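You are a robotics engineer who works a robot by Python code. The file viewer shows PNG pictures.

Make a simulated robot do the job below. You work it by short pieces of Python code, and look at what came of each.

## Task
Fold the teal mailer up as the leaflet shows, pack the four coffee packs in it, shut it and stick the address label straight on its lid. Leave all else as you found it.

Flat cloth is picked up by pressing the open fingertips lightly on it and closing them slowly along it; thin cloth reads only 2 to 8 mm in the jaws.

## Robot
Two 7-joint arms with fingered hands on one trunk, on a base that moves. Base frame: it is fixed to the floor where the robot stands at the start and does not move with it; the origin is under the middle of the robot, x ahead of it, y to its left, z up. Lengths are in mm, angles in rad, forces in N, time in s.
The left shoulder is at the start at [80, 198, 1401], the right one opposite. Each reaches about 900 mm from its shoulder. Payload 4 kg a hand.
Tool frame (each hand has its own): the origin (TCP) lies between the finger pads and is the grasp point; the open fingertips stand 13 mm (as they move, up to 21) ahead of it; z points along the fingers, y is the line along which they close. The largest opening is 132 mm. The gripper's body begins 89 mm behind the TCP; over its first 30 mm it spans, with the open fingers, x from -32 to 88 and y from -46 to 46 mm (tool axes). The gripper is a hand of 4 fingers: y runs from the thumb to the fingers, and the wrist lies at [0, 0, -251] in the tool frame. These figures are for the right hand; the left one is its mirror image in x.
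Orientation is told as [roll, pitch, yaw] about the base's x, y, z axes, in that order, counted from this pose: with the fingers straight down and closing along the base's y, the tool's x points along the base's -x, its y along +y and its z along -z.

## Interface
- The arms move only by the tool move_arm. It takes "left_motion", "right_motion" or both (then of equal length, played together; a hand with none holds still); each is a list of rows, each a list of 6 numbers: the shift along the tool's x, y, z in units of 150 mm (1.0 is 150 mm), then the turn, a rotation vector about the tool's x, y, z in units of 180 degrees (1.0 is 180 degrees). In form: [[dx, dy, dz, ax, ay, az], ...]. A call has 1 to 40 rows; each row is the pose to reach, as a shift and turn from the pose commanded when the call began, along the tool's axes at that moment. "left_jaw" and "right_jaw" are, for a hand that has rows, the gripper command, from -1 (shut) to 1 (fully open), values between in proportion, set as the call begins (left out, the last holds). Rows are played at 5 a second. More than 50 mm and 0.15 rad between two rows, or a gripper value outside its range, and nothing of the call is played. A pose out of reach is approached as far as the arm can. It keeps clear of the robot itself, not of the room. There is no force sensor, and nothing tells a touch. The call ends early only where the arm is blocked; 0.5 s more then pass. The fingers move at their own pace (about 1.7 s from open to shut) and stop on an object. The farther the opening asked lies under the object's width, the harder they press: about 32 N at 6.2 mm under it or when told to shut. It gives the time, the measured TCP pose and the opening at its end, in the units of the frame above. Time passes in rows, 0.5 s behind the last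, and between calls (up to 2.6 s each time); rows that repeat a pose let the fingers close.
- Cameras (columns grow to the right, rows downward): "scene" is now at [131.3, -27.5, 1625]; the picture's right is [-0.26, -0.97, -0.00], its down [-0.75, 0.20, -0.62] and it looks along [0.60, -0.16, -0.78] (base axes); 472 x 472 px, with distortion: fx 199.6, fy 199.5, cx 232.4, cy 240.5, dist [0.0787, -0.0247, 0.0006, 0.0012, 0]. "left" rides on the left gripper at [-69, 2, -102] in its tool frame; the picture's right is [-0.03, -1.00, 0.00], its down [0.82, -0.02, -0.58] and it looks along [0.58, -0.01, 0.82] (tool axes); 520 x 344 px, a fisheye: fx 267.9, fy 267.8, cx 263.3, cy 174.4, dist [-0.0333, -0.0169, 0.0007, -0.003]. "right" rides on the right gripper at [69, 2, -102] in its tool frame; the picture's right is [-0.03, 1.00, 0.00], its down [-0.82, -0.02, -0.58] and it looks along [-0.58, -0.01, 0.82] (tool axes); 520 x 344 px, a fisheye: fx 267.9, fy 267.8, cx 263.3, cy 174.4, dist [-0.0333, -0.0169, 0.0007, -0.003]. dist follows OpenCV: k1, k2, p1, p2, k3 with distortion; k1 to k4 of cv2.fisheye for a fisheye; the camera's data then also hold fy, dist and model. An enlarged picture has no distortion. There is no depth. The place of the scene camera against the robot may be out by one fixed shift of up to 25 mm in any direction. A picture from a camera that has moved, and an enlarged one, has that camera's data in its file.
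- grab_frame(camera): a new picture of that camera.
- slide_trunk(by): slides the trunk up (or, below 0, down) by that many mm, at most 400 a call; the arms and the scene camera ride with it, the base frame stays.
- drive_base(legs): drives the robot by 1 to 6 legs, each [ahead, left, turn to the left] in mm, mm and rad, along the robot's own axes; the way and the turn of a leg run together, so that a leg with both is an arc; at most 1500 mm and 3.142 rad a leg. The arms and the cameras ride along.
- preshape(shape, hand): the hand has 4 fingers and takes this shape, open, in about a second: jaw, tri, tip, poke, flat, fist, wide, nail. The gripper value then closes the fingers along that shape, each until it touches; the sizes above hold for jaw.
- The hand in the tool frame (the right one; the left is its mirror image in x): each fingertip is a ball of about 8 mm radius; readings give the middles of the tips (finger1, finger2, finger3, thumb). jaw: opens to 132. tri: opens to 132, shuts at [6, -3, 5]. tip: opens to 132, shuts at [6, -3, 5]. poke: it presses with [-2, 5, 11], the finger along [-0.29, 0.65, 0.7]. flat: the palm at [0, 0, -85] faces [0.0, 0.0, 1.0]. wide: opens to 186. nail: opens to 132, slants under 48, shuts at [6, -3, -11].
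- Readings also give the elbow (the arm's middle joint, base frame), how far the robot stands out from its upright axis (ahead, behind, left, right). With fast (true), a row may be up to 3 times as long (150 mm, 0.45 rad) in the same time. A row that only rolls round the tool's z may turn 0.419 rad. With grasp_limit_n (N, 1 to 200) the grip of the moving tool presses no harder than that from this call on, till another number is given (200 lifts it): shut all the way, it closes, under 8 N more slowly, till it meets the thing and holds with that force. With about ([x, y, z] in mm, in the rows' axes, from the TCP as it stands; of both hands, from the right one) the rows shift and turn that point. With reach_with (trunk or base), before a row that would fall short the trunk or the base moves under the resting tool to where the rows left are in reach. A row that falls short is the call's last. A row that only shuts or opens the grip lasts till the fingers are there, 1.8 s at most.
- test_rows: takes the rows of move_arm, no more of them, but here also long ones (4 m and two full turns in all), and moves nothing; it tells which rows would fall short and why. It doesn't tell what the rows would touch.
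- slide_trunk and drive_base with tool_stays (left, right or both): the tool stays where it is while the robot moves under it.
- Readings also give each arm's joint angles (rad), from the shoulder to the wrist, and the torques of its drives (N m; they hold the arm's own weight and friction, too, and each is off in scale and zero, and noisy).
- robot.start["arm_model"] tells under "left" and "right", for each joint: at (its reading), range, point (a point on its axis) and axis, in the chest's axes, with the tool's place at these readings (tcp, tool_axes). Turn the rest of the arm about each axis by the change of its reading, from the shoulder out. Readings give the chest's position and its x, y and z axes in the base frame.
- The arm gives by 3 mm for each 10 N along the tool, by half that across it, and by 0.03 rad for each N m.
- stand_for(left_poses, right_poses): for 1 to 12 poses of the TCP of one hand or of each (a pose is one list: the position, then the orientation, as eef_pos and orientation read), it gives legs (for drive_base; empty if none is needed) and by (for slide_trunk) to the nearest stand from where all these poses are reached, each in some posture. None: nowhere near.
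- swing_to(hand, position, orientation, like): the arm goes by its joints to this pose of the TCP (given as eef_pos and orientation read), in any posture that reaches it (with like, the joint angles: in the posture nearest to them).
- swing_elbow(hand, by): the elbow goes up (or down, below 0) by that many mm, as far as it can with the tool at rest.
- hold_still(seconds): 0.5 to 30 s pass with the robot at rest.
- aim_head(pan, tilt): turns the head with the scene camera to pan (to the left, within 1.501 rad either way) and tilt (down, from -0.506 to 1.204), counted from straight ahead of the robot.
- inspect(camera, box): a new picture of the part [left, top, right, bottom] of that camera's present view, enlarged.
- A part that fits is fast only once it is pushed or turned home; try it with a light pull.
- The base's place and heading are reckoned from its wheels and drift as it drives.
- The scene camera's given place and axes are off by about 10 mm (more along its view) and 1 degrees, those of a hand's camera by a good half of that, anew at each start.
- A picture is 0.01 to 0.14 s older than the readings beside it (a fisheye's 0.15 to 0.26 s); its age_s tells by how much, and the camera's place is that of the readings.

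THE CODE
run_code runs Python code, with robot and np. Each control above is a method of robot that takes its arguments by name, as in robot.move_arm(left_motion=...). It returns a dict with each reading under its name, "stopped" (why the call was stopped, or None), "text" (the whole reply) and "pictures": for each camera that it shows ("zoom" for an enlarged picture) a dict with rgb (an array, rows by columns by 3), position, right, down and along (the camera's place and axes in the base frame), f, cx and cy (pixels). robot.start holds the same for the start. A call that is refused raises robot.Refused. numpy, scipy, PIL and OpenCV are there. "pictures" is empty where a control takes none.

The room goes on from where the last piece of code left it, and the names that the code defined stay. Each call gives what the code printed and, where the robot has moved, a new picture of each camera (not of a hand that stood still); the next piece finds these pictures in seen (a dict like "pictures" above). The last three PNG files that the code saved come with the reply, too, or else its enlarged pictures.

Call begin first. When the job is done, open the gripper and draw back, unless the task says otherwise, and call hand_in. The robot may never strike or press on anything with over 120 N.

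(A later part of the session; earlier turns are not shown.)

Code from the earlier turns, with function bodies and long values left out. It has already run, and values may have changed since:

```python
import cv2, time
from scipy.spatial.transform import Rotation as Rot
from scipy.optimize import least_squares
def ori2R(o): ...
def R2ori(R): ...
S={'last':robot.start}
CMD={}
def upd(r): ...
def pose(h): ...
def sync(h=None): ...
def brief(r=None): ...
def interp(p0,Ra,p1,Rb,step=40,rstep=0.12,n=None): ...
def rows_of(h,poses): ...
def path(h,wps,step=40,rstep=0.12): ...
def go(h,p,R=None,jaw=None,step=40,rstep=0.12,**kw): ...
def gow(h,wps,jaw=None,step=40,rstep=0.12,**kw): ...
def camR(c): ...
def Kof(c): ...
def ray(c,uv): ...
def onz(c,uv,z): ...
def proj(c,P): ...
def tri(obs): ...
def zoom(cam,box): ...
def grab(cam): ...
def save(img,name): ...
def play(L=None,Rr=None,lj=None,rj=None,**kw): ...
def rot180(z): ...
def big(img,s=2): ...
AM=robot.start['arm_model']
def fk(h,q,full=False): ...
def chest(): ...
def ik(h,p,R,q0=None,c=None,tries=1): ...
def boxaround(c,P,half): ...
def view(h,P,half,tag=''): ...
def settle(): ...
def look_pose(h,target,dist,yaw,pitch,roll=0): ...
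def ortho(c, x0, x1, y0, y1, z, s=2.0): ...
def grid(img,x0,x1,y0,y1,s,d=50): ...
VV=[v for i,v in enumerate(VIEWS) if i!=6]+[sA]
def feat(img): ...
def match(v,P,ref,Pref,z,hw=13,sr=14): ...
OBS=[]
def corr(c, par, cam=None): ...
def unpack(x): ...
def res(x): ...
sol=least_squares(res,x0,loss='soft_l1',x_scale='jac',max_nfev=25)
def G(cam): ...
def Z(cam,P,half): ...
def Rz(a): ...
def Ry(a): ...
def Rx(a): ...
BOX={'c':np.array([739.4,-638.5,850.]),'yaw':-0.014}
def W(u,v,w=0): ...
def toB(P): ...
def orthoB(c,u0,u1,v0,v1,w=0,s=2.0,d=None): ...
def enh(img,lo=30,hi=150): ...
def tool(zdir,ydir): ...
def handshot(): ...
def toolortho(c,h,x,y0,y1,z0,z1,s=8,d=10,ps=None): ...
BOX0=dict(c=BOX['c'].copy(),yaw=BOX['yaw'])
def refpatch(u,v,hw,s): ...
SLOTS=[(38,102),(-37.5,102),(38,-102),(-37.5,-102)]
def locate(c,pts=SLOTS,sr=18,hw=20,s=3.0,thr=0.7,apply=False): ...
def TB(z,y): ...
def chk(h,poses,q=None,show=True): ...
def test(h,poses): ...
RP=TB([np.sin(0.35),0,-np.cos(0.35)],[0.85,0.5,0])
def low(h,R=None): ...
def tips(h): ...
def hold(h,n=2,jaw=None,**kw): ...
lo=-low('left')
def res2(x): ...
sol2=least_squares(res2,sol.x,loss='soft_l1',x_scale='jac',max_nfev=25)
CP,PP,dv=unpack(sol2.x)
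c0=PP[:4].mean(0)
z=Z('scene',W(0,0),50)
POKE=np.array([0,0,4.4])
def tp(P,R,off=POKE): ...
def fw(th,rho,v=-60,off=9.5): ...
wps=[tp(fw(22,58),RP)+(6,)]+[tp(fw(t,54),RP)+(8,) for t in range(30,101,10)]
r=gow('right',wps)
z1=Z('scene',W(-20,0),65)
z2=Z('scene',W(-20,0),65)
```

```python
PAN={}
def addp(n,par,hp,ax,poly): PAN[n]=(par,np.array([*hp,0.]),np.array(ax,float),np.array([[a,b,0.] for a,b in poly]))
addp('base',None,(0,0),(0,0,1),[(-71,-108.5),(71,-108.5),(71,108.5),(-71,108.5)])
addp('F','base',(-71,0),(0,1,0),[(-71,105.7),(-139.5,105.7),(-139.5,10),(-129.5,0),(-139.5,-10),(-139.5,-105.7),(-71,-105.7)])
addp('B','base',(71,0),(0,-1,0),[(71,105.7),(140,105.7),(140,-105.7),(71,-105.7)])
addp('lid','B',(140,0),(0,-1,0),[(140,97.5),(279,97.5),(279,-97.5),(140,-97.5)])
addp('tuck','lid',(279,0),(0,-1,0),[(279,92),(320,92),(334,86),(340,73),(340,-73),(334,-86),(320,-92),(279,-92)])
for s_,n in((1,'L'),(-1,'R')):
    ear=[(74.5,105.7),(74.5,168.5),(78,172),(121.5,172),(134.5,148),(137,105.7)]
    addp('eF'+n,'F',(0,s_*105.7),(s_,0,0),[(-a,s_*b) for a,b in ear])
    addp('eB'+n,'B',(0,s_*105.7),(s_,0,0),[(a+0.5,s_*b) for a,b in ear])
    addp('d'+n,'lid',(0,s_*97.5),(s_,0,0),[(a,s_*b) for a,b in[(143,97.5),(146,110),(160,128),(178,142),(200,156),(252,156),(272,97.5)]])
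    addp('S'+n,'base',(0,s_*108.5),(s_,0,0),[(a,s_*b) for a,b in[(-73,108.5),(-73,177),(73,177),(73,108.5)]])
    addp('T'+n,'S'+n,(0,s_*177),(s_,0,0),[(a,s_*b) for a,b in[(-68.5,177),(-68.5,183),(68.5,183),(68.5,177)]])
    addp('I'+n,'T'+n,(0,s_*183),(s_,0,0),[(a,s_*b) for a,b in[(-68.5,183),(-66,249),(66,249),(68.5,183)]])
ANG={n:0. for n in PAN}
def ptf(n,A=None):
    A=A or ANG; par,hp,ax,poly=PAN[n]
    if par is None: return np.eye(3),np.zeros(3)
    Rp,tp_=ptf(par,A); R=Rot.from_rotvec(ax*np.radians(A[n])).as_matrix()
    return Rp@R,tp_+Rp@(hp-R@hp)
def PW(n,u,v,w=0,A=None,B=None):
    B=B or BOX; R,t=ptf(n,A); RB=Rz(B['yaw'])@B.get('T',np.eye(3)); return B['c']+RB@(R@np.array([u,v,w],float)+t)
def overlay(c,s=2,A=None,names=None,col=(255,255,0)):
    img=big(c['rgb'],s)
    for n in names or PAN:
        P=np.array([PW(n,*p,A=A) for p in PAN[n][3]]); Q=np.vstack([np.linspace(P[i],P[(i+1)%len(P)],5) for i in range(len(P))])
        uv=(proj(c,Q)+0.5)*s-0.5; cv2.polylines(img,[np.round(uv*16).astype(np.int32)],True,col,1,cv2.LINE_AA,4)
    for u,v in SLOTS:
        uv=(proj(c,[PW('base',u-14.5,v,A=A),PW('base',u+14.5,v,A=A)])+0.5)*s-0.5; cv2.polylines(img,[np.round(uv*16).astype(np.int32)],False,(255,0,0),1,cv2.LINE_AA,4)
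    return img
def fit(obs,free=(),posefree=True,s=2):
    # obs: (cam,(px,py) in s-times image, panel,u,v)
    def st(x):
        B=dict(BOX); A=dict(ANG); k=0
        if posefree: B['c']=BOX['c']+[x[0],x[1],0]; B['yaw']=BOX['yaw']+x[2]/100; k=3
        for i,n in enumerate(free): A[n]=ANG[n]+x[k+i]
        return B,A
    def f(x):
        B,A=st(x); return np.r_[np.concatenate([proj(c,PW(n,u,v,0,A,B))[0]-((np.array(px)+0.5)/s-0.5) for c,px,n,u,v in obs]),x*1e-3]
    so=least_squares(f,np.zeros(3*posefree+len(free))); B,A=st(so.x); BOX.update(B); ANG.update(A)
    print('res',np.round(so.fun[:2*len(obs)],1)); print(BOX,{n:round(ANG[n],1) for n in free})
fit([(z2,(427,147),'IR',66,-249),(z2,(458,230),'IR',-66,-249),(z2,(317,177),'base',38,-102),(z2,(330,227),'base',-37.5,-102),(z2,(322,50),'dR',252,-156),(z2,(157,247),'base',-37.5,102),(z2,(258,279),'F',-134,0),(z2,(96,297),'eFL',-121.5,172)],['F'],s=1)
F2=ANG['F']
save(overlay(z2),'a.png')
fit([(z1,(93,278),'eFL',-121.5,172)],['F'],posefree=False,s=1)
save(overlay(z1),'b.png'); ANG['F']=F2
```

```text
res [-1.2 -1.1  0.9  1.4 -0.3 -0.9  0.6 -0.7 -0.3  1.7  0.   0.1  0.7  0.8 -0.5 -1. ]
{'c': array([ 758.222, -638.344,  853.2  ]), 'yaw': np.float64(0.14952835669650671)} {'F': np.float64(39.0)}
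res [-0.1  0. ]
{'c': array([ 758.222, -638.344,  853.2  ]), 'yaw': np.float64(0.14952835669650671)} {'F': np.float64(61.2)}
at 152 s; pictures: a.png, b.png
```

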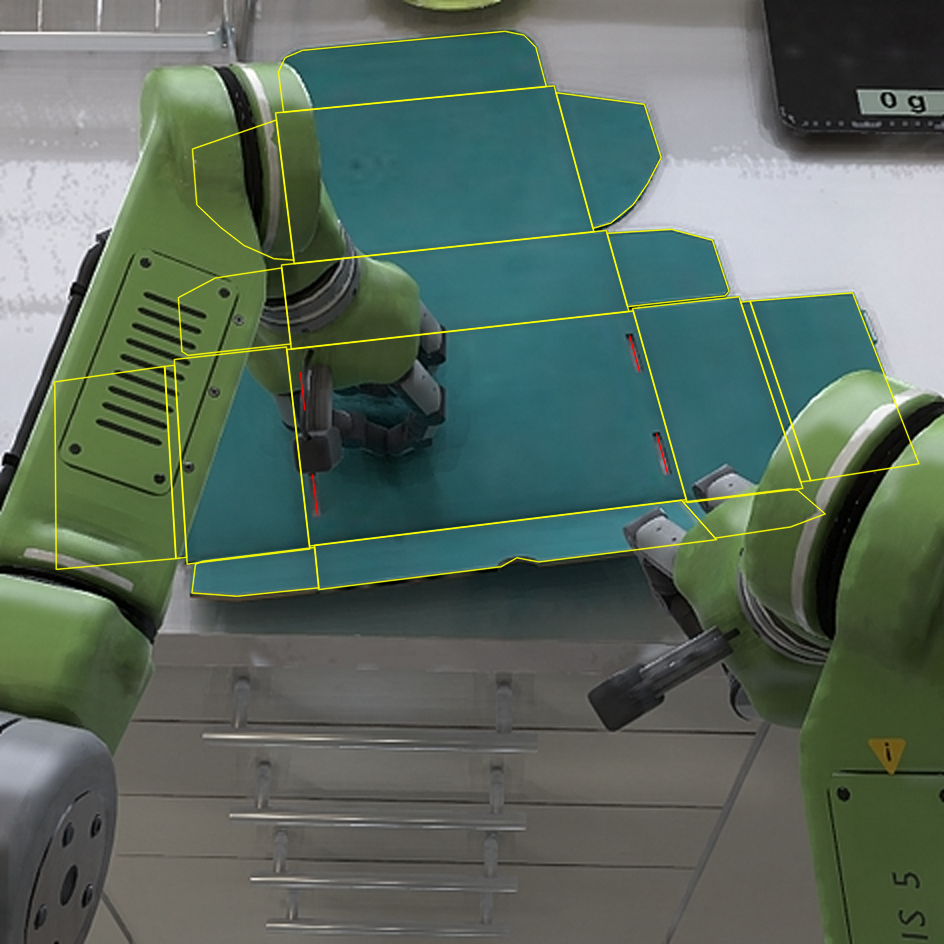

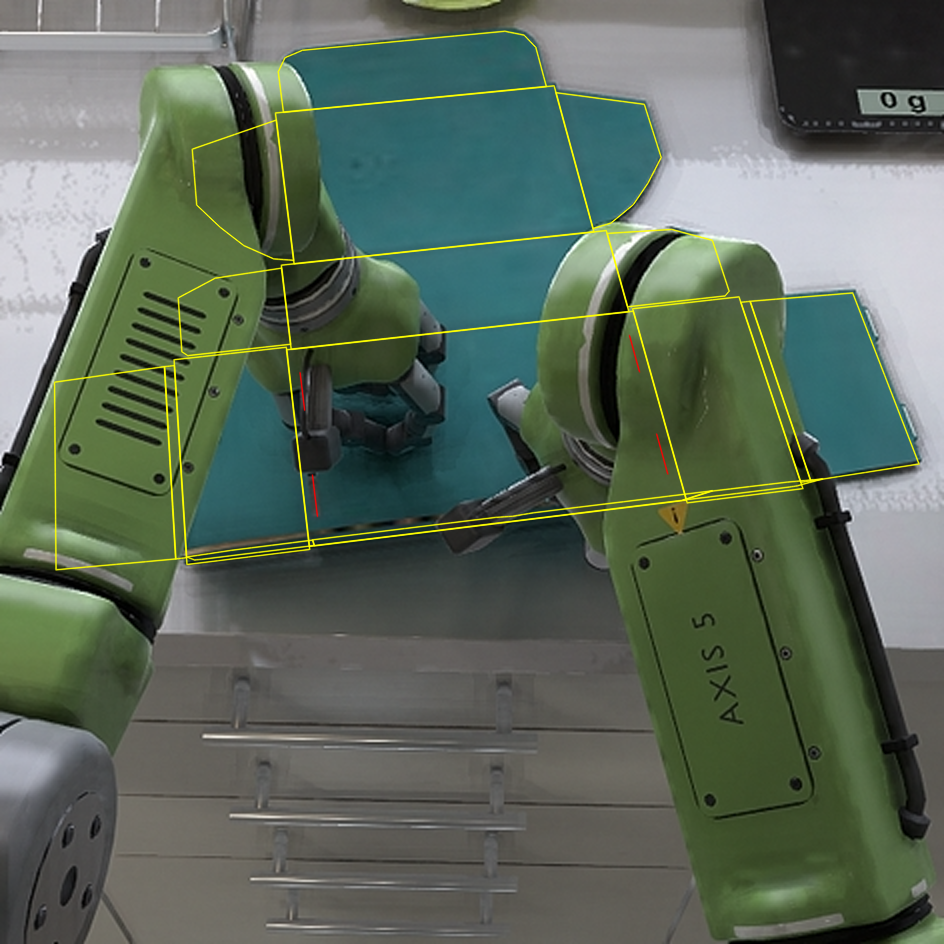

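```python
p,R=CMD['left']; go('left',p+[0,0,90],step=15)
go('left',[660,-380,1010],ori2R([0,0,np.pi-0.5]))
go('right',[600,-880,1010],ori2R([0,-0.1,0])); settle(); sync()
c=Z('scene',[800,-600,853],150)
bx=(560,1250,-1250,-50)
save(grid(ortho(c,*bx,851,1.0),*bx,1.0),'a.png'); brief()
```

```text
t 158.8 stopped None
  left [660.8, -380.1, 1012.4] [-0.005, -0.002, 2.639] w 0.1 jaw q [0.056, -0.058, 1.335, 0.724, 2.018, 2.665, -0.108] elb [366.8, -398.5, 1168.5]
  right [599.6, -880.2, 1010.7] [0.002, -0.1, 0.007] w 0.0 poke q [0.209, -0.438, 1.475, 1.045, 2.082, 2.625, 0.284] elb [295.7, -820.9, 1146.7]
at 159 s; pictures: scene, right, left, a.png
```

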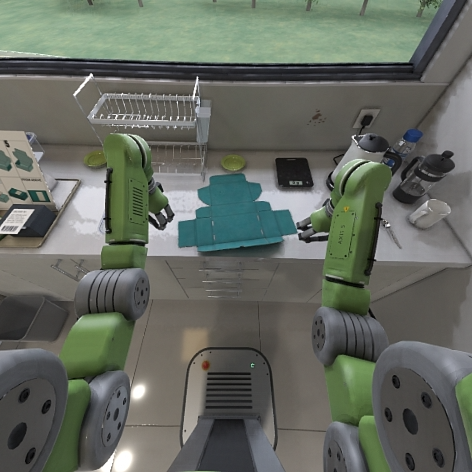

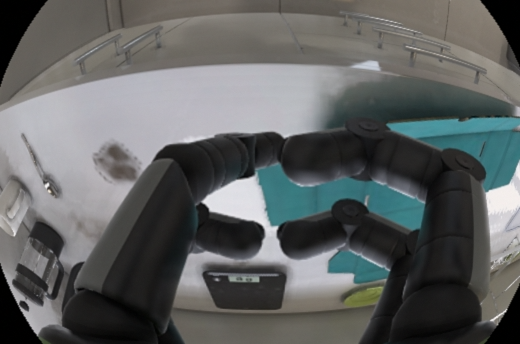

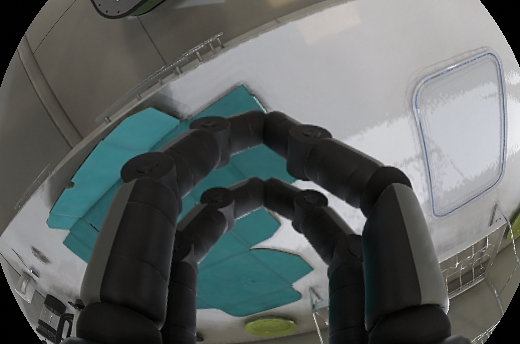

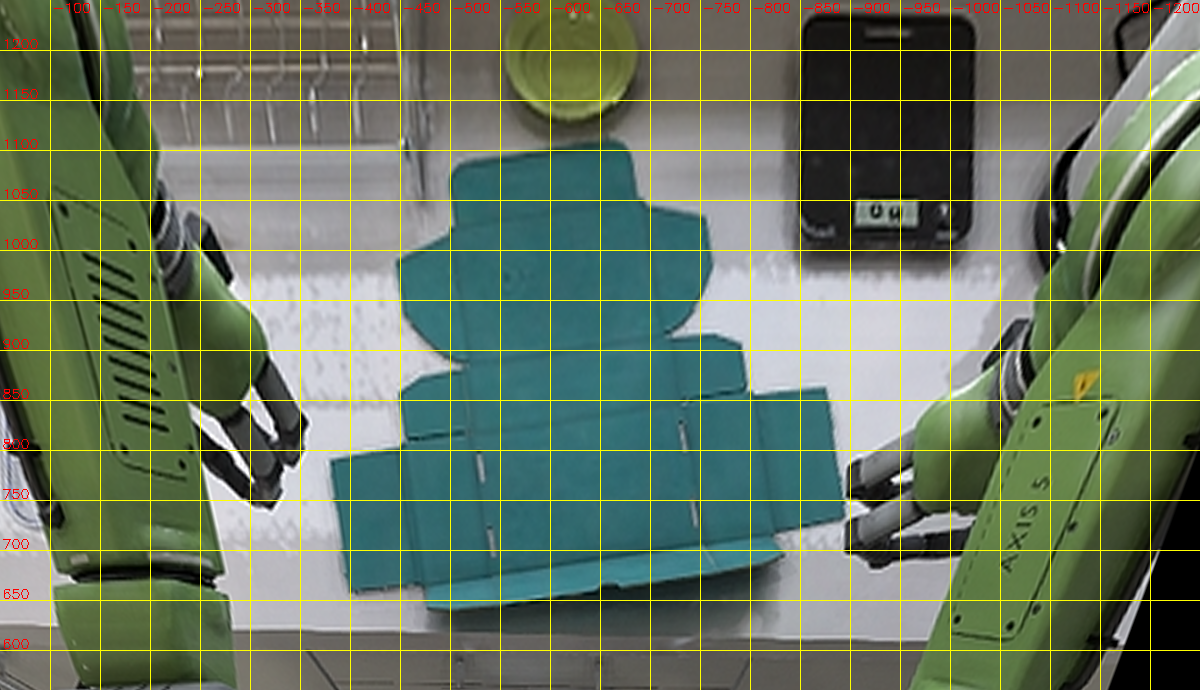

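```python
def jaw_pts(ty):
    T=[5,14,24,74]; k2y=np.interp(ty,T,[22,31.5,41,70]); k2z=np.interp(ty,T,[-10,-11,-12,-18]); k1y=np.interp(ty,T,[38,43,48,59]); k1z=np.interp(ty,T,[-41,-42,-44,-49])
    return [(30,-88),(k1y,k1z),(k2y,k2z),(ty,5)]
def hand_sph(h,shape,wd=0):
    out=[];lab=[]
    def cap(a,b,r,l):
        a=np.array(a,float);b=np.array(b,float); n=max(2,int(np.linalg.norm(b-a)/6)+1)
        for p in np.linspace(a,b,n): out.append([*p,r]); lab.append(l)
    for i,(sx,sy) in enumerate([(1,1),(-1,1),(-1,-1),(1,-1)]):
        if shape=='jaw': ch=[(18*sx,sy*y,z) for y,z in jaw_pts(max(5,wd/2+7.5))]
        elif i==3: ch=[(18,-30,-88),(14,-32,-42),(7,-15,-12),(0,0,4.4)]
        else: ch=[(18*sx,30*sy,-88),(18*sx,58*sy,-52),(18*sx,33*sy,-28),(18*sx,11*sy,-33)]
        cap(ch[0],ch[1],10,f'f{i}p');cap(ch[1],ch[2],9,f'f{i}m');cap(ch[2],ch[3],8,f'f{i}d')
    for x in(-17,17):
        for z in(-103,-122): cap((x,-28,z),(x,28,z),18,'body')
    cap((0,0,-140),(0,0,-200),36,'wrist'); cap((0,0,-225),(0,0,-255),56,'j6'); cap((35,0,-135),(72,0,-105),15,'cam'); cap((-35,0,-150),(-52,0,-112),12,'lamp')
    o=np.array(out)
    if h=='left': o[:,0]*=-1
    return o,lab
def place(sp,p,R): return np.c_[sp[:,:3]@R.T+p,sp[:,3]]
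def poly_dist(Q,poly):
    # Q Nx3 in flat coords
    P=poly[:,:2]; q=Q[:,:2]; d=np.full(len(q),1e9); ins=np.zeros(len(q),bool)
    for i in range(len(P)):
        a,b=P[i],P[(i+1)%len(P)]; e=b-a; t=np.clip((q-a)@e/(e@e),0,1); d=np.minimum(d,np.linalg.norm(q-a-t[:,None]*e,axis=1))
        ins^=((a[1]>q[:,1])!=(b[1]>q[:,1]))&(q[:,0]<(b[0]-a[0])*(q[:,1]-a[1])/(b[1]-a[1]+1e-12)+a[0])
    d[ins]=0; return np.hypot(d,np.maximum(abs(Q[:,2]+1.3)-1.3,0))
EDGE=613.
def clear(h,shape,wd,p,R,A=None,other=None,lim=12,B=None):
    B=B or BOX; sp,lab=hand_sph(h,shape,wd); s=place(sp,p,R); out={}
    RB=Rz(B['yaw'])@B.get('T',np.eye(3)); Qb=(s[:,:3]-B['c'])@RB
    for n in PAN:
        Rn,t=ptf(n,A); d=poly_dist((Qb-t)@Rn,PAN[n][3])-s[:,3]; i=d.argmin()
        if d[i]<lim: out[n]=(round(float(d[i]),1),lab[i])
    d=np.hypot(np.maximum(EDGE-s[:,0],0),np.maximum(s[:,2]-850.5,0))-s[:,3]; i=d.argmin()
    if d[i]<lim: out['top']=(round(float(d[i]),1),lab[i])
    if other is not None:
        sp2,lab2=hand_sph(*other[:3]); s2=place(sp2,other[3],other[4])
        D=np.linalg.norm(s[:,None,:3]-s2[None,:,:3],axis=2)-s[:,3:]-s2[:,3]; i,j=np.unravel_index(D.argmin(),D.shape)
        if D[i,j]<40: out['hand']=(round(float(D[i,j]),1),lab[i],lab2[j])
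    return out
def chk(h,poses,q=None,show=True,c=None):
    lo,hi=np.array(AM[h]['range']).T; out=[]
    for p,R in poses:
        q,e=ik(h,p,R,q,c); out.append((round(float(e),1),round(float(min((q-lo).min(),(hi-q).min())),2)))
    if show: print(h,out,q)
    return q
r=upd(robot.drive_base(legs=[[55,0,0]])); settle(); settle(); sync(); print(r['robot x, y, heading'])
z=Z('scene',W(40,0),75); locate(z,apply=True); save(overlay(z),'a.png')
R1=TB([0,0,-1],[0,-1,0])
chk('left',[(W(0,10,50),R1),(W(0,10,10),R1),([700,-590,863],R1),([700,-590,863],Rz(-0.85)@R1),([725,-590,863],Rz(-1.72)@R1)])
```

```text
[182.1, -605.4, 0.003]
   (38, 102) [-0.7  0.7] 0.99
   (-37.5, 102) [-0.7  0.7] 0.98
   (38, -102) [0.  0.7] 0.99
   (-37.5, -102) [0.3 0.7] 0.98
box [ 757.875 -637.723  853.2  ] 0.15312214297380125
left [(0.0, 0.45), (0.0, 0.37), (0.0, 0.47), (0.0, 0.42), (0.0, 0.37)] [-0.375  0.174  0.91   0.526  2.497  1.967 -0.267]
at 162 s; pictures: scene, right, left, a.png
```

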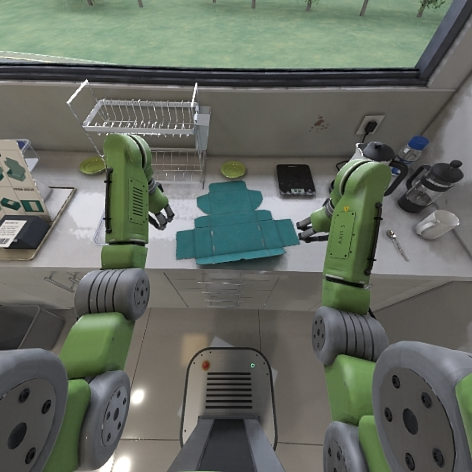

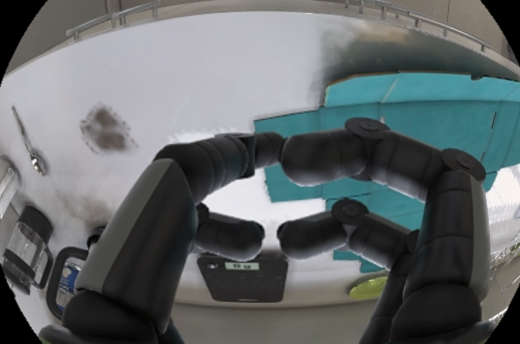

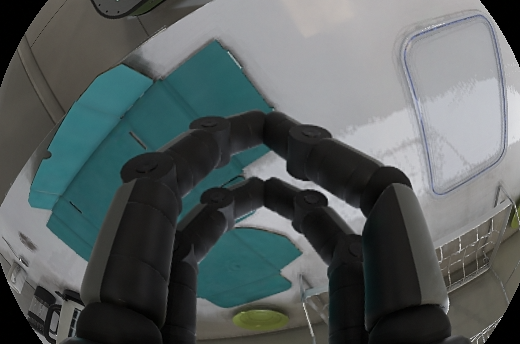

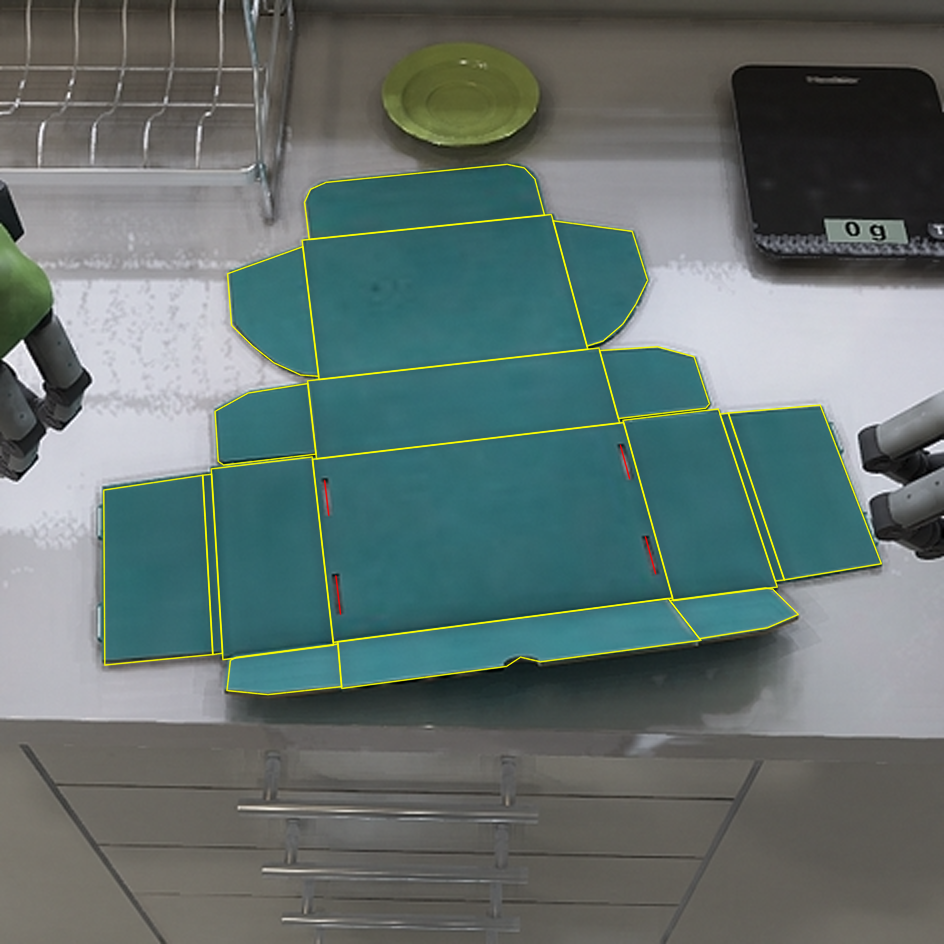

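```python
R1=TB([0,0,-1],[0,-1,0])
gow('left',[(W(0,0,110),R1)],jaw=1); settle()
gow('left',[(W(0,0,22),R1,20),(W(0,0,8),R1,4)]); r=settle(); print(pose('left')[0]-CMD['left'][0],r['left_joint torques'])
y0=BOX['yaw']
def carry(h,c,yaw,step=10,rstep=0.05,**kw):
    p,R=CMD[h]; dR=Rz(yaw-BOX['yaw']); c=np.array([c[0],c[1],BOX['c'][2]])
    r=go(h,c+dR@(p-BOX['c']),dR@R,step=step,rstep=rstep,**kw); BOX['c']=c; BOX['yaw']=yaw; return r
carry('left',[700,-610],-0.3); settle()
z=Z('scene',W(40,0),80); save(overlay(z),'a.png')
```

```text
dev left [-1.375 -2.877  0.9  ] [ 0.006 -0.     0.003]
dev left [ 1.225 -1.477  3.5  ] [ 0.001 -0.005 -0.001]
[ 1.325 -1.377  3.4  ] [0.78, 9.58, 7.32, 5.9, 0.1, -0.15, -0.02]
dev left [2.2 0.2 3.3] [-0.009 -0.003  0.01 ]
at 170 s; pictures: scene, left, a.png
```

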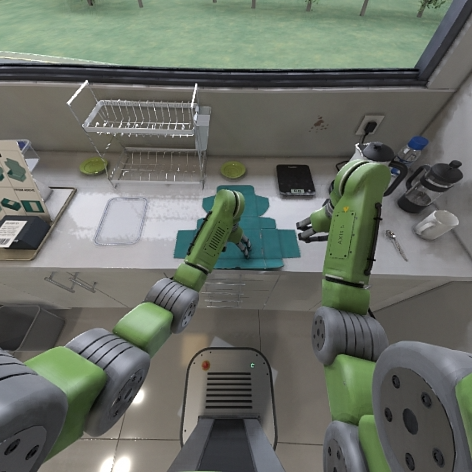

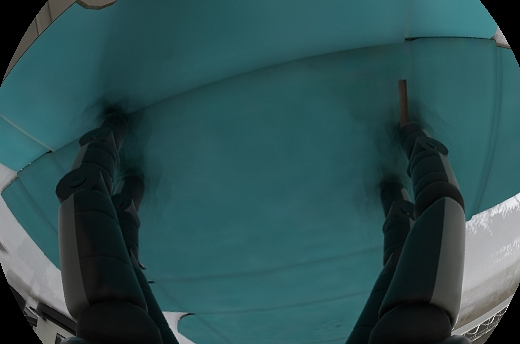

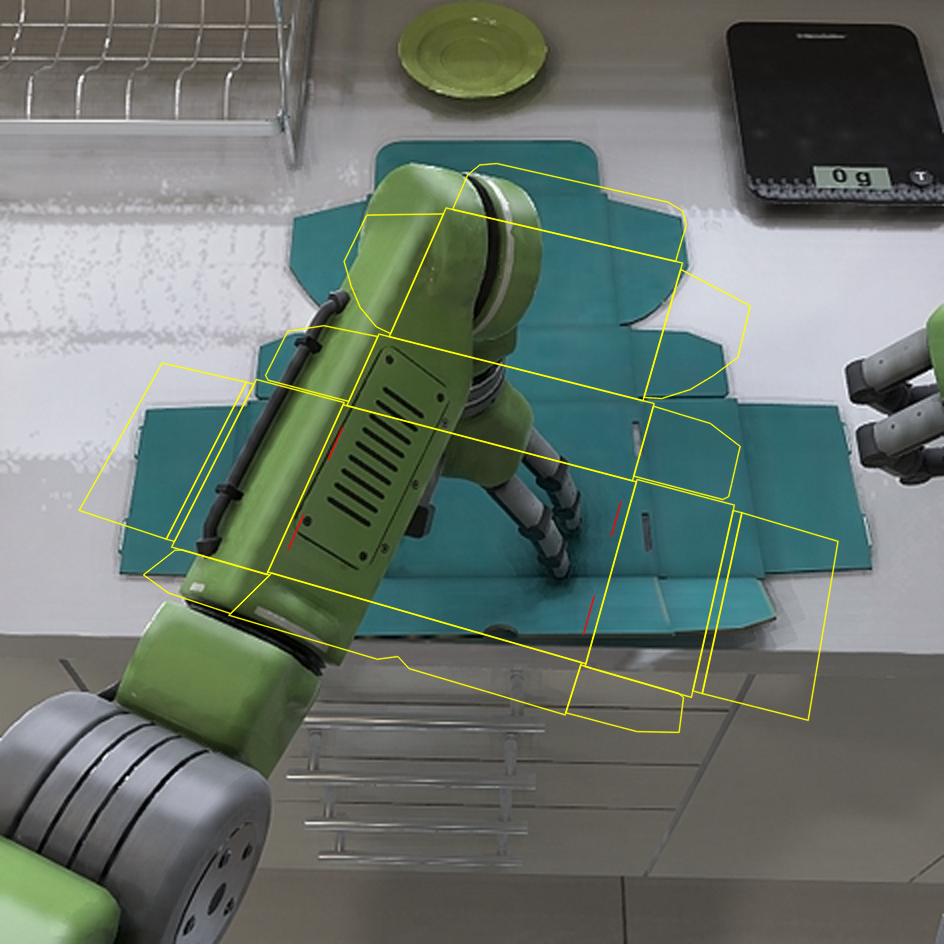

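```python
p,R=CMD['left']; go('left',p+[0,0,100],step=15)
go('left',[700,-400,1000],ori2R([0,0,np.pi-0.3]),jaw=-1); settle(); sync()
BOX['c']=np.array([738.,-630,853.2]); BOX['yaw']=0.0
z=Z('scene',W(40,0),80); locate(z,apply=True,sr=28); save(overlay(z),'a.png')
```

```text
(38, 102) [-8.7 -5.7] 0.99
   (-37.5, 102) [-8.3 -6.7] 0.99
   (38, -102) [-6.  -5.7] 0.98
   (-37.5, -102) [-6.  -6.7] 0.98
box [ 730.75 -636.17  853.2 ] 0.012376843997466741
at 176 s; pictures: scene, left, a.png
```

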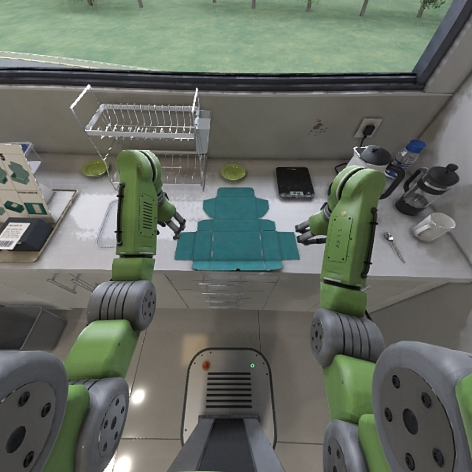

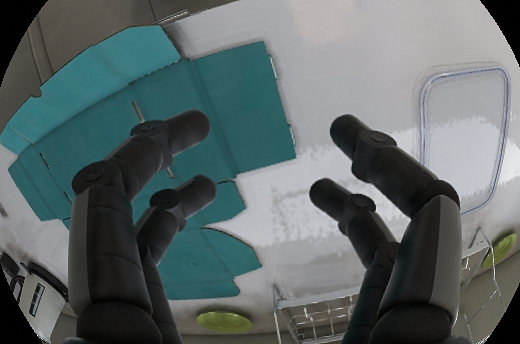

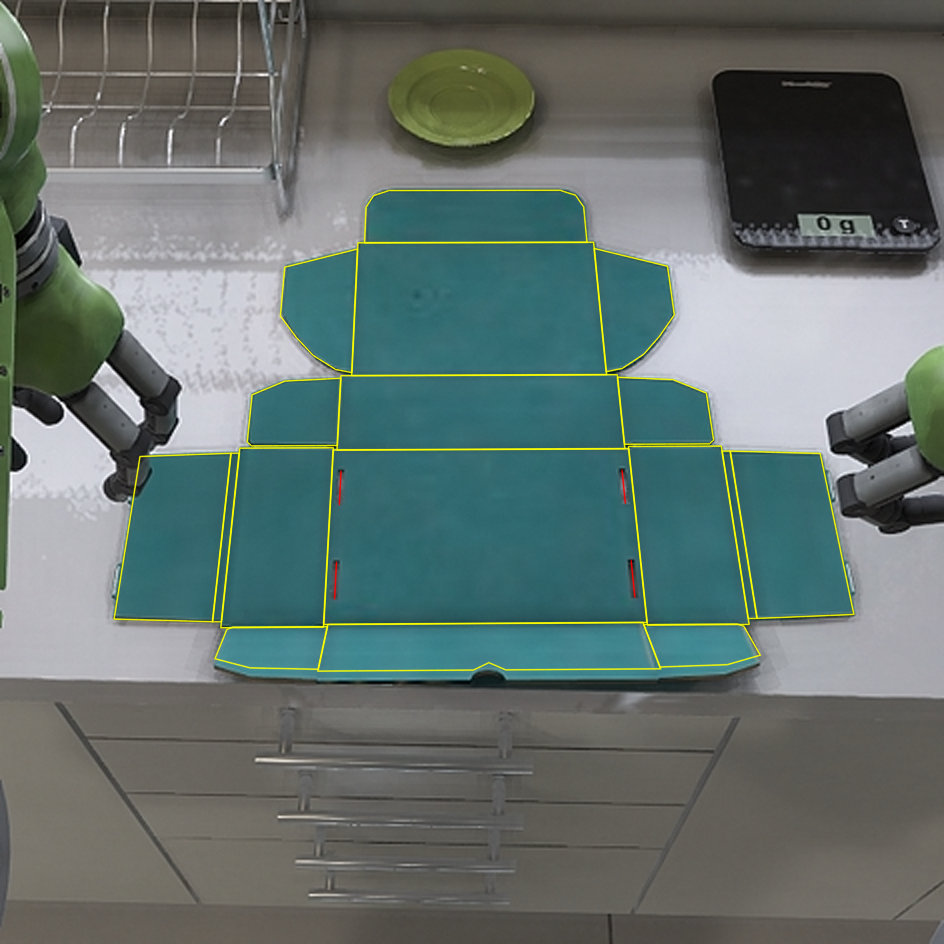

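```python
ANG['F']=33
def force(h,r0,r1):
    q=r1[h+'_joint angles']; P,RR,pts,axs=fk(h,q,True); J=np.cross(axs,(P-pts)/1000)
    d=np.array(r1[h+'_joint torques'])-np.array(r0[h+'_joint torques']); wt=np.array([1,1,1,1,3,3,3.])
    return np.linalg.lstsq(J*wt[:,None],d*wt,rcond=None)[0]
RH=TB([0.1,-0.3,-1],[0,-1,0]); ph=W(20,40,16)
RP=TB([np.sin(0.5),0.15,-np.cos(0.5)],[0.9,0.35,0])
chk('left',[(ph,RH)])
PP_=[tp(fw(t,54,-35),RP) for t in (20,40,60,80,100,120)]
chk('right',PP_)
for t,(p,R) in zip((20,40,60,80,100,120),PP_):
    A=dict(ANG,F=t); print(t,clear('right','poke',0,p,R,A,('left','jaw',0,ph,RH)),clear('left','jaw',0,ph,RH,A))
test('right',path('right',[tp(W(-160,-35,90),RP)]+PP_))
```

```text
left [(0.0, 0.04)] [-0.25   0.171  0.64   0.87   2.821  1.827  1.248]
right [(0.0, 0.15), (0.0, 0.17), (0.0, 0.18), (0.0, 0.19), (0.0, 0.19), (0.0, 0.17)] [-0.289 -0.53   0.898  1.474  2.688  1.578  2.573]
20 {'F': (0.3, 'f3d'), 'top': (4.7, 'f3d')} {'base': (-0.7, 'f3d'), 'top': (2.0, 'f3d')}
40 {'F': (0.0, 'f3d')} {'base': (-0.7, 'f3d'), 'top': (2.0, 'f3d')}
60 {'F': (-0.4, 'f3d')} {'base': (-0.7, 'f3d'), 'top': (2.0, 'f3d')}
80 {'F': (-0.8, 'f3d')} {'base': (-0.7, 'f3d'), 'top': (2.0, 'f3d')}
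100 {'F': (-1.4, 'f3d')} {'base': (-0.7, 'f3d'), 'top': (2.0, 'f3d')}
120 {'F': (-1.9, 'f3d'), 'hand': (31.4, 'f0p', 'body')} {'base': (-0.7, 'f3d'), 'top': (2.0, 'f3d')}
every row is in reach
right fingertips at the last pose, as now bent (base frame): [[664.0, -658.0, 940.0], [678.0, -691.0, 941.0], [660.0, -699.0, 930.0], [681.0, -672.0, 903.0]]
at 177 s; pictures: scene, left
```

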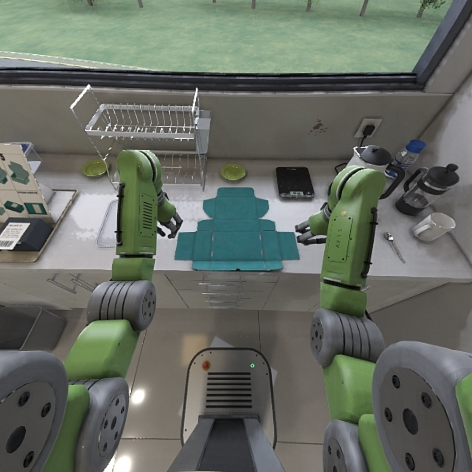

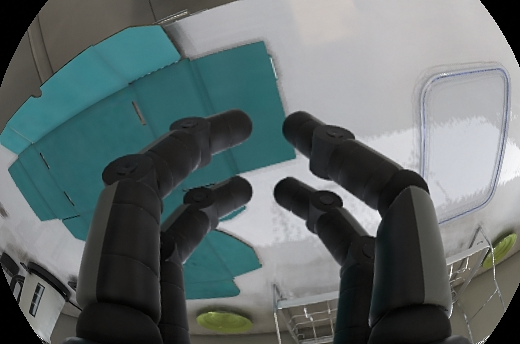

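```python
RH=TB([0.05,-0.25,-1],[0,-1,0])
def press(h,u,v,R,depth=12,above=90):
    gow(h,[(W(u,v,above),R)]); lo=-low(h,R)+2
    gow(h,[(W(u,v,lo+12),R,20),(W(u,v,lo+4),R,4)]); r0=settle()
    gow(h,[(W(u,v,lo-depth),R,4)]); r1=settle(); print('press',np.round(pose(h)[0]-CMD[h][0],1),'F',force(h,r0,r1))
hold('left',2,-1)
press('left',22,40,RH,11)
gow('right',[tp(W(-165,-35,90),RP),tp(W(-160,-35,16),RP)+(20,),tp(fw(25,56,-35),RP)+(8,)]); r0=settle()
gow('right',[tp(fw(t,55,-35),RP)+(7,) for t in (35,50,65,80)]); r1=settle(); print(force('right',r0,r1),toB(tips('right'))[3],toB(fw(80,55,-35)))
z1=Z('scene',W(-20,0),65)
gow('right',[tp(fw(t,55,-35),RP)+(7,) for t in (92,104,116)]); r1=settle(); print(force('right',r0,r1),toB(tips('right'))[3],toB(fw(116,55,-35)))
z2=Z('scene',W(-20,0),65)
ANG['F']=80; a=overlay(z1,1.5,names=['base','F','eFL','eFR','IR']); ANG['F']=116; b=overlay(z2,1.5,names=['base','F','eFL','eFR','IR'])
save(np.hstack([a,b]),'a.png')
```

```text
dev left [ 0.047 -0.999  8.226] [ 0.002  0.001 -0.001]
press [ 0.3 -1.1  8.1] F [  2.622  -3.286 -11.433]
[6.167 1.845 2.744] [-87.907 -35.572  50.424] [-89.906 -35.     51.015]
[ 8.981  2.578 -0.608] [-53.47  -35.664  51.692] [-55.428 -35.     52.098]
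at 196 s; pictures: scene, right, left, a.png
```

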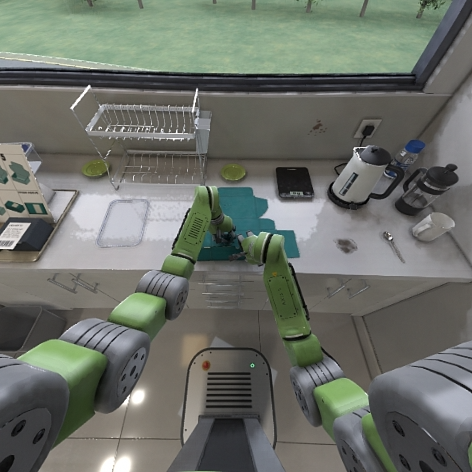

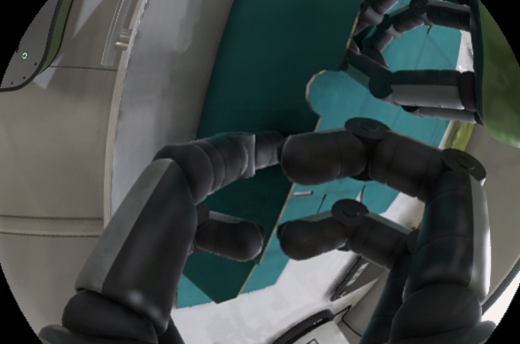

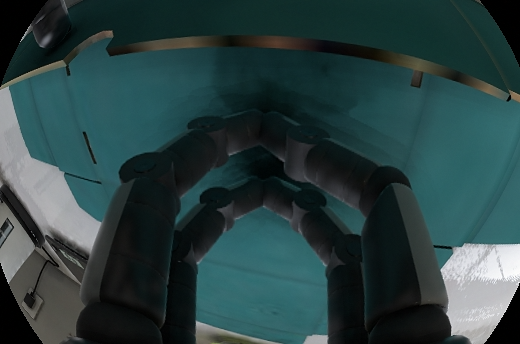

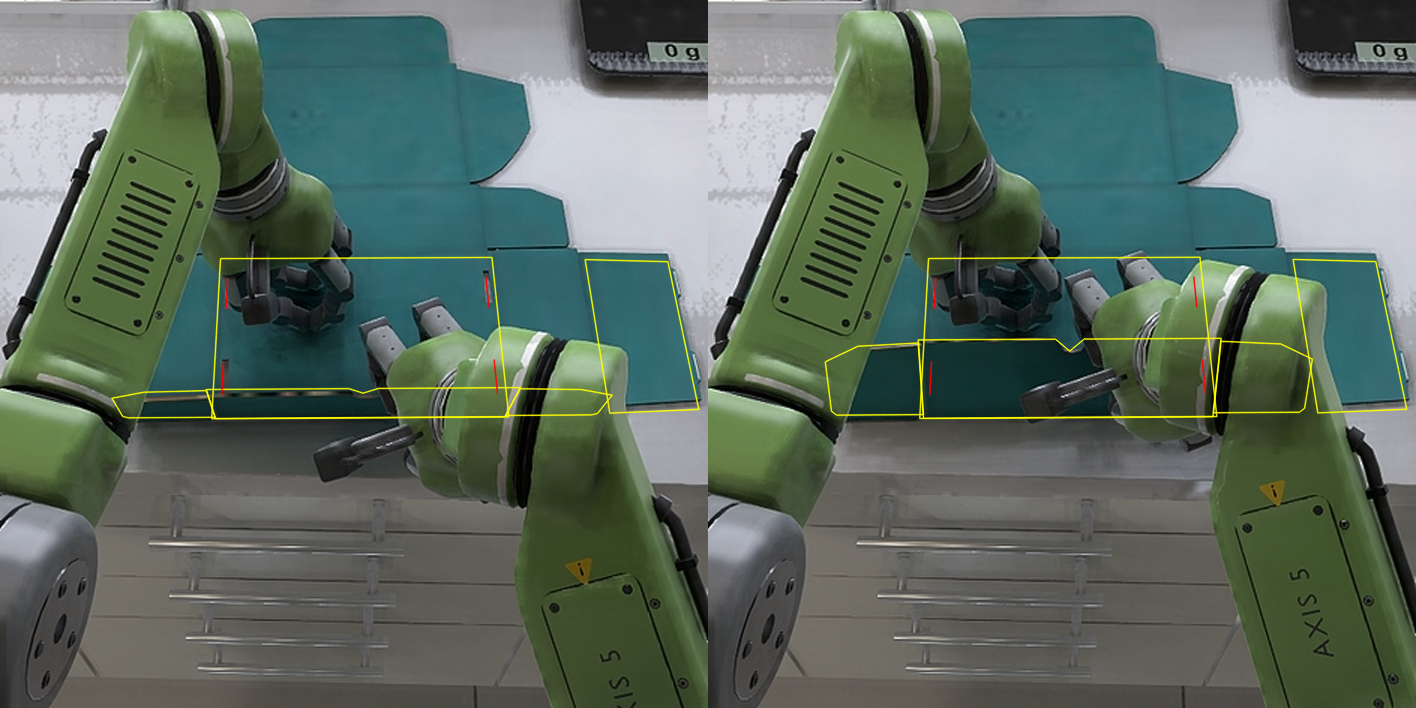

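```python
gow('right',[tp(fw(t,55,-35),RP)+(8,) for t in (100,80,60)]+[tp(W(-140,-60,90),RP),tp(W(-140,-200,130),RP)]); settle()
z2=Z('scene',W(-20,0),65); locate(z2,apply=True); zl=G('left')
ANG['F']=88; save(overlay(z2),'a.png'); save(overlay(zl),'b.png')
```

```text
(38, 102) [-13. -18.] 0.35
   (-37.5, 102) [ 7.  -2.3] 0.82
   (38, -102) [ 5.3 -0.7] 0.99
   (-37.5, -102) [11.  -2.3] 0.83
box [ 738.284 -637.76   853.2  ] 0.02013939047934269
at 200 s; pictures: scene, right, a.png, b.png
```

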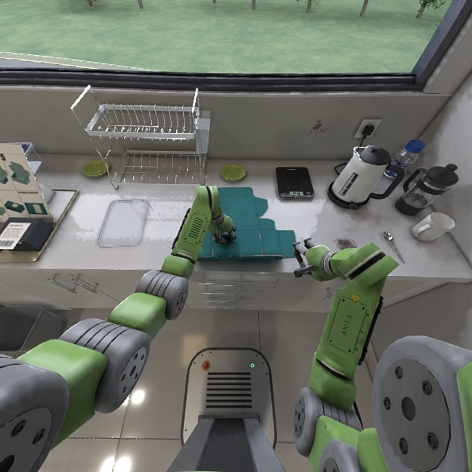

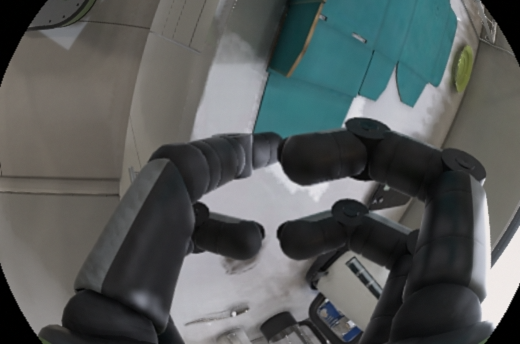

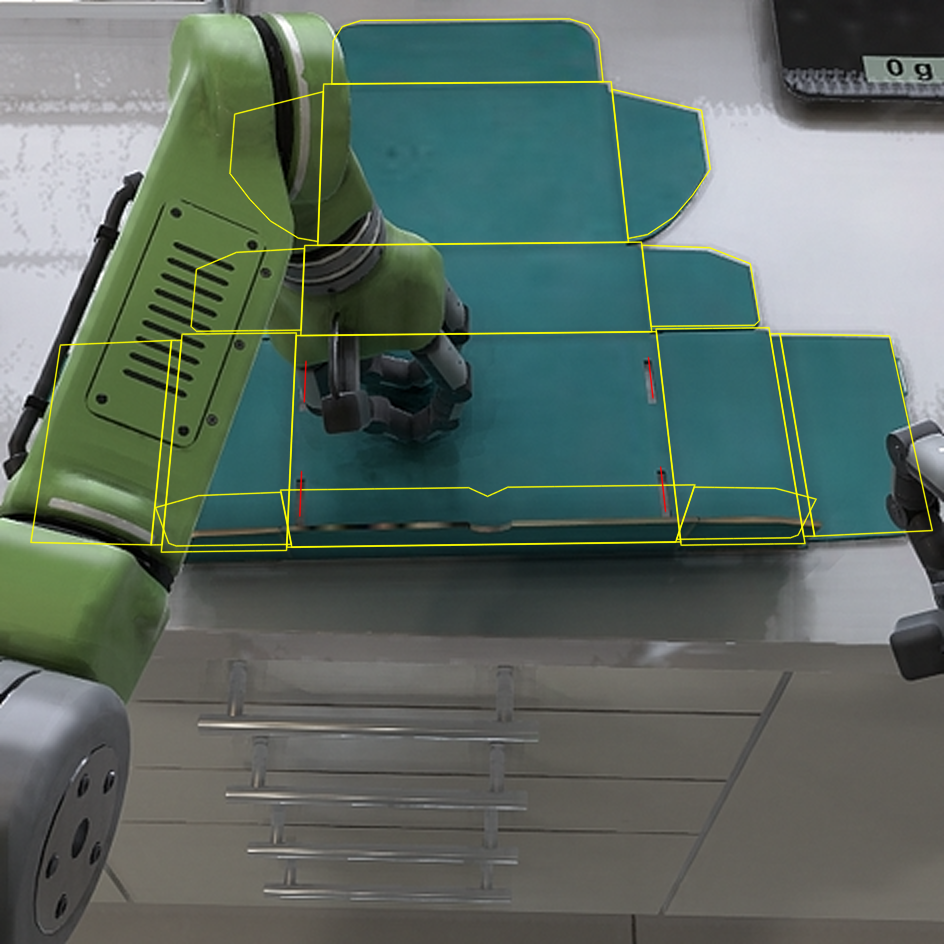

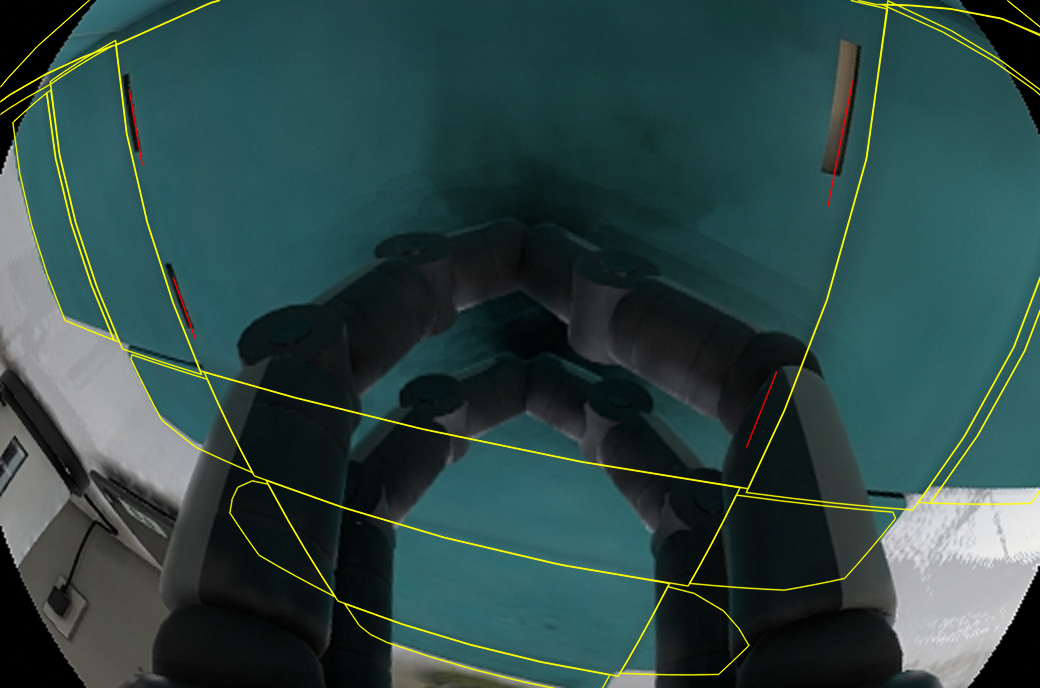

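```python
fit([(z2,(650,382),'base',38,-102),(z2,(890,338),'IR',66,-249),(z2,(702,112),'dR',252,-156),(z2,(299,479),'base',-23,102),(z2,(660,470),'base',-23,-102),(z2,(679,521),'F',-139.5,-105.7),(z2,(289,527),'F',-139.5,105.7),(z2,(820,526),'eFR',-121.5,-172)],['F'])
save(overlay(z2),'a.png')
```

```text
res [-0.3 -0.3 -0.7  0.8 -0.9  0.6  0.2 -1.7 -0.4  0.5  8.6 -0.2 -5.8 -0.4 -1.1  0.1]
{'c': array([ 735.126, -637.022,  853.2  ]), 'yaw': np.float64(0.0204123398446995)} {'F': np.float64(74.1)}
at 200 s; pictures: a.png
```

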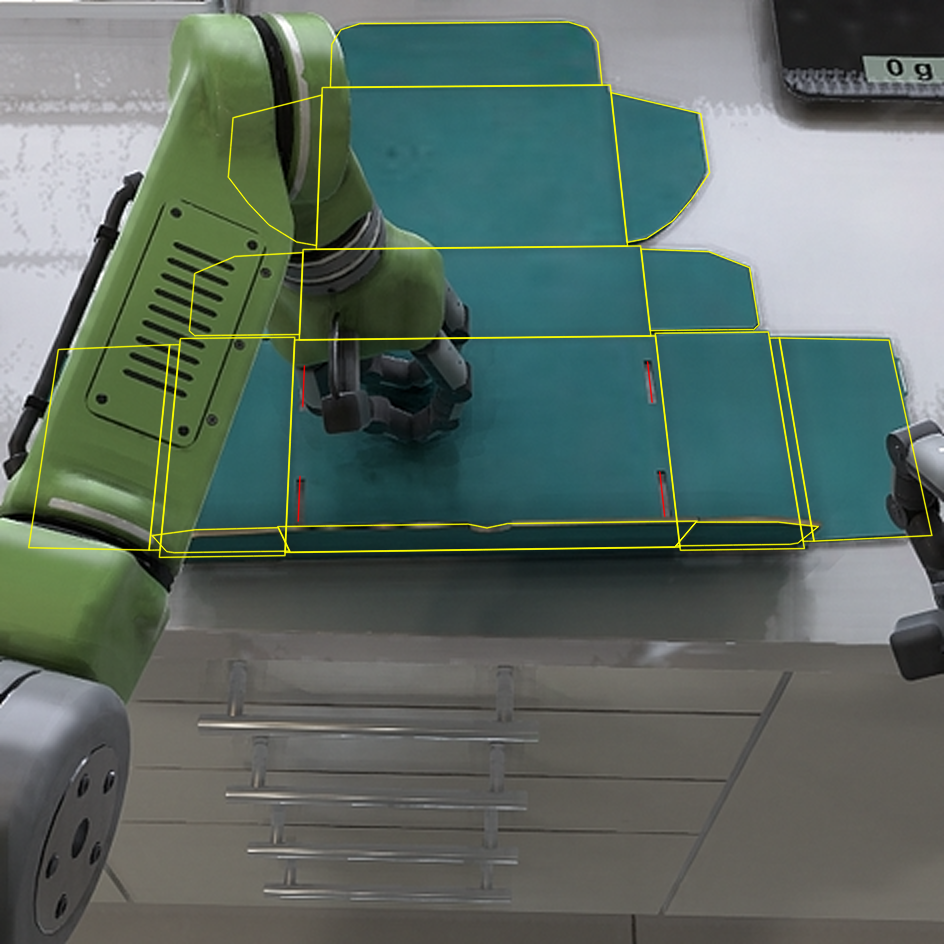

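```python
p,R=CMD['left']; r0=S['last']; go('left',p+[0,0,-8],step=3); r1=settle(); print(force('left',r0,r1))
def fangle(z):
    # angle of the front wall from its brown top edge
    best=[]
    img=z['rgb'].astype(float); br=cv2.GaussianBlur(img[...,0]-img[...,2],(0,0),0.7)
    for a in np.arange(55,125,0.5):
        P=[PW('F',-139.5,v,-1.3,A=dict(ANG,F=a)) for v in np.r_[-100:-20:4,20:100:4]]
        uv=proj(z,P); best.append((np.mean(cv2.remap(br.astype(np.float32),uv[:,:1].astype(np.float32),uv[:,1:].astype(np.float32),1)),a))
    return max(best)[1]
print('before',fangle(Z('scene',W(-20,0),55)))
gow('right',[tp(W(-135,-35,100),RP),tp(fw(60,55,-35),RP)+(15,)]); r0=settle()
gow('right',[tp(fw(t,55,-35),RP)+(7,) for t in (75,90,100,111)]); r1=settle(); print(force('right',r0,r1),toB(tips('right'))[3])
print('held',fangle(Z('scene',W(-20,0),55)))
r1=upd(robot.hold_still(seconds=15)); print(force('right',r0,r1))
gow('right',[tp(fw(t,55,-35),RP)+(8,) for t in (100,80,60)]); settle()
z=Z('scene',W(-20,0),55); print('after',fangle(z)); save(overlay(z),'a.png')
```

```text
dev left [ 3.047 -1.399 15.126] [-0.005  0.002 -0.001]
[ 2.404 -2.186 -9.832]
before 75.0
[6.099 1.523 0.044] [-60.313 -35.674  52.613]
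held 55.5
[3.81  0.673 0.139]
after 59.0
at 225 s; pictures: scene, right, a.png
```

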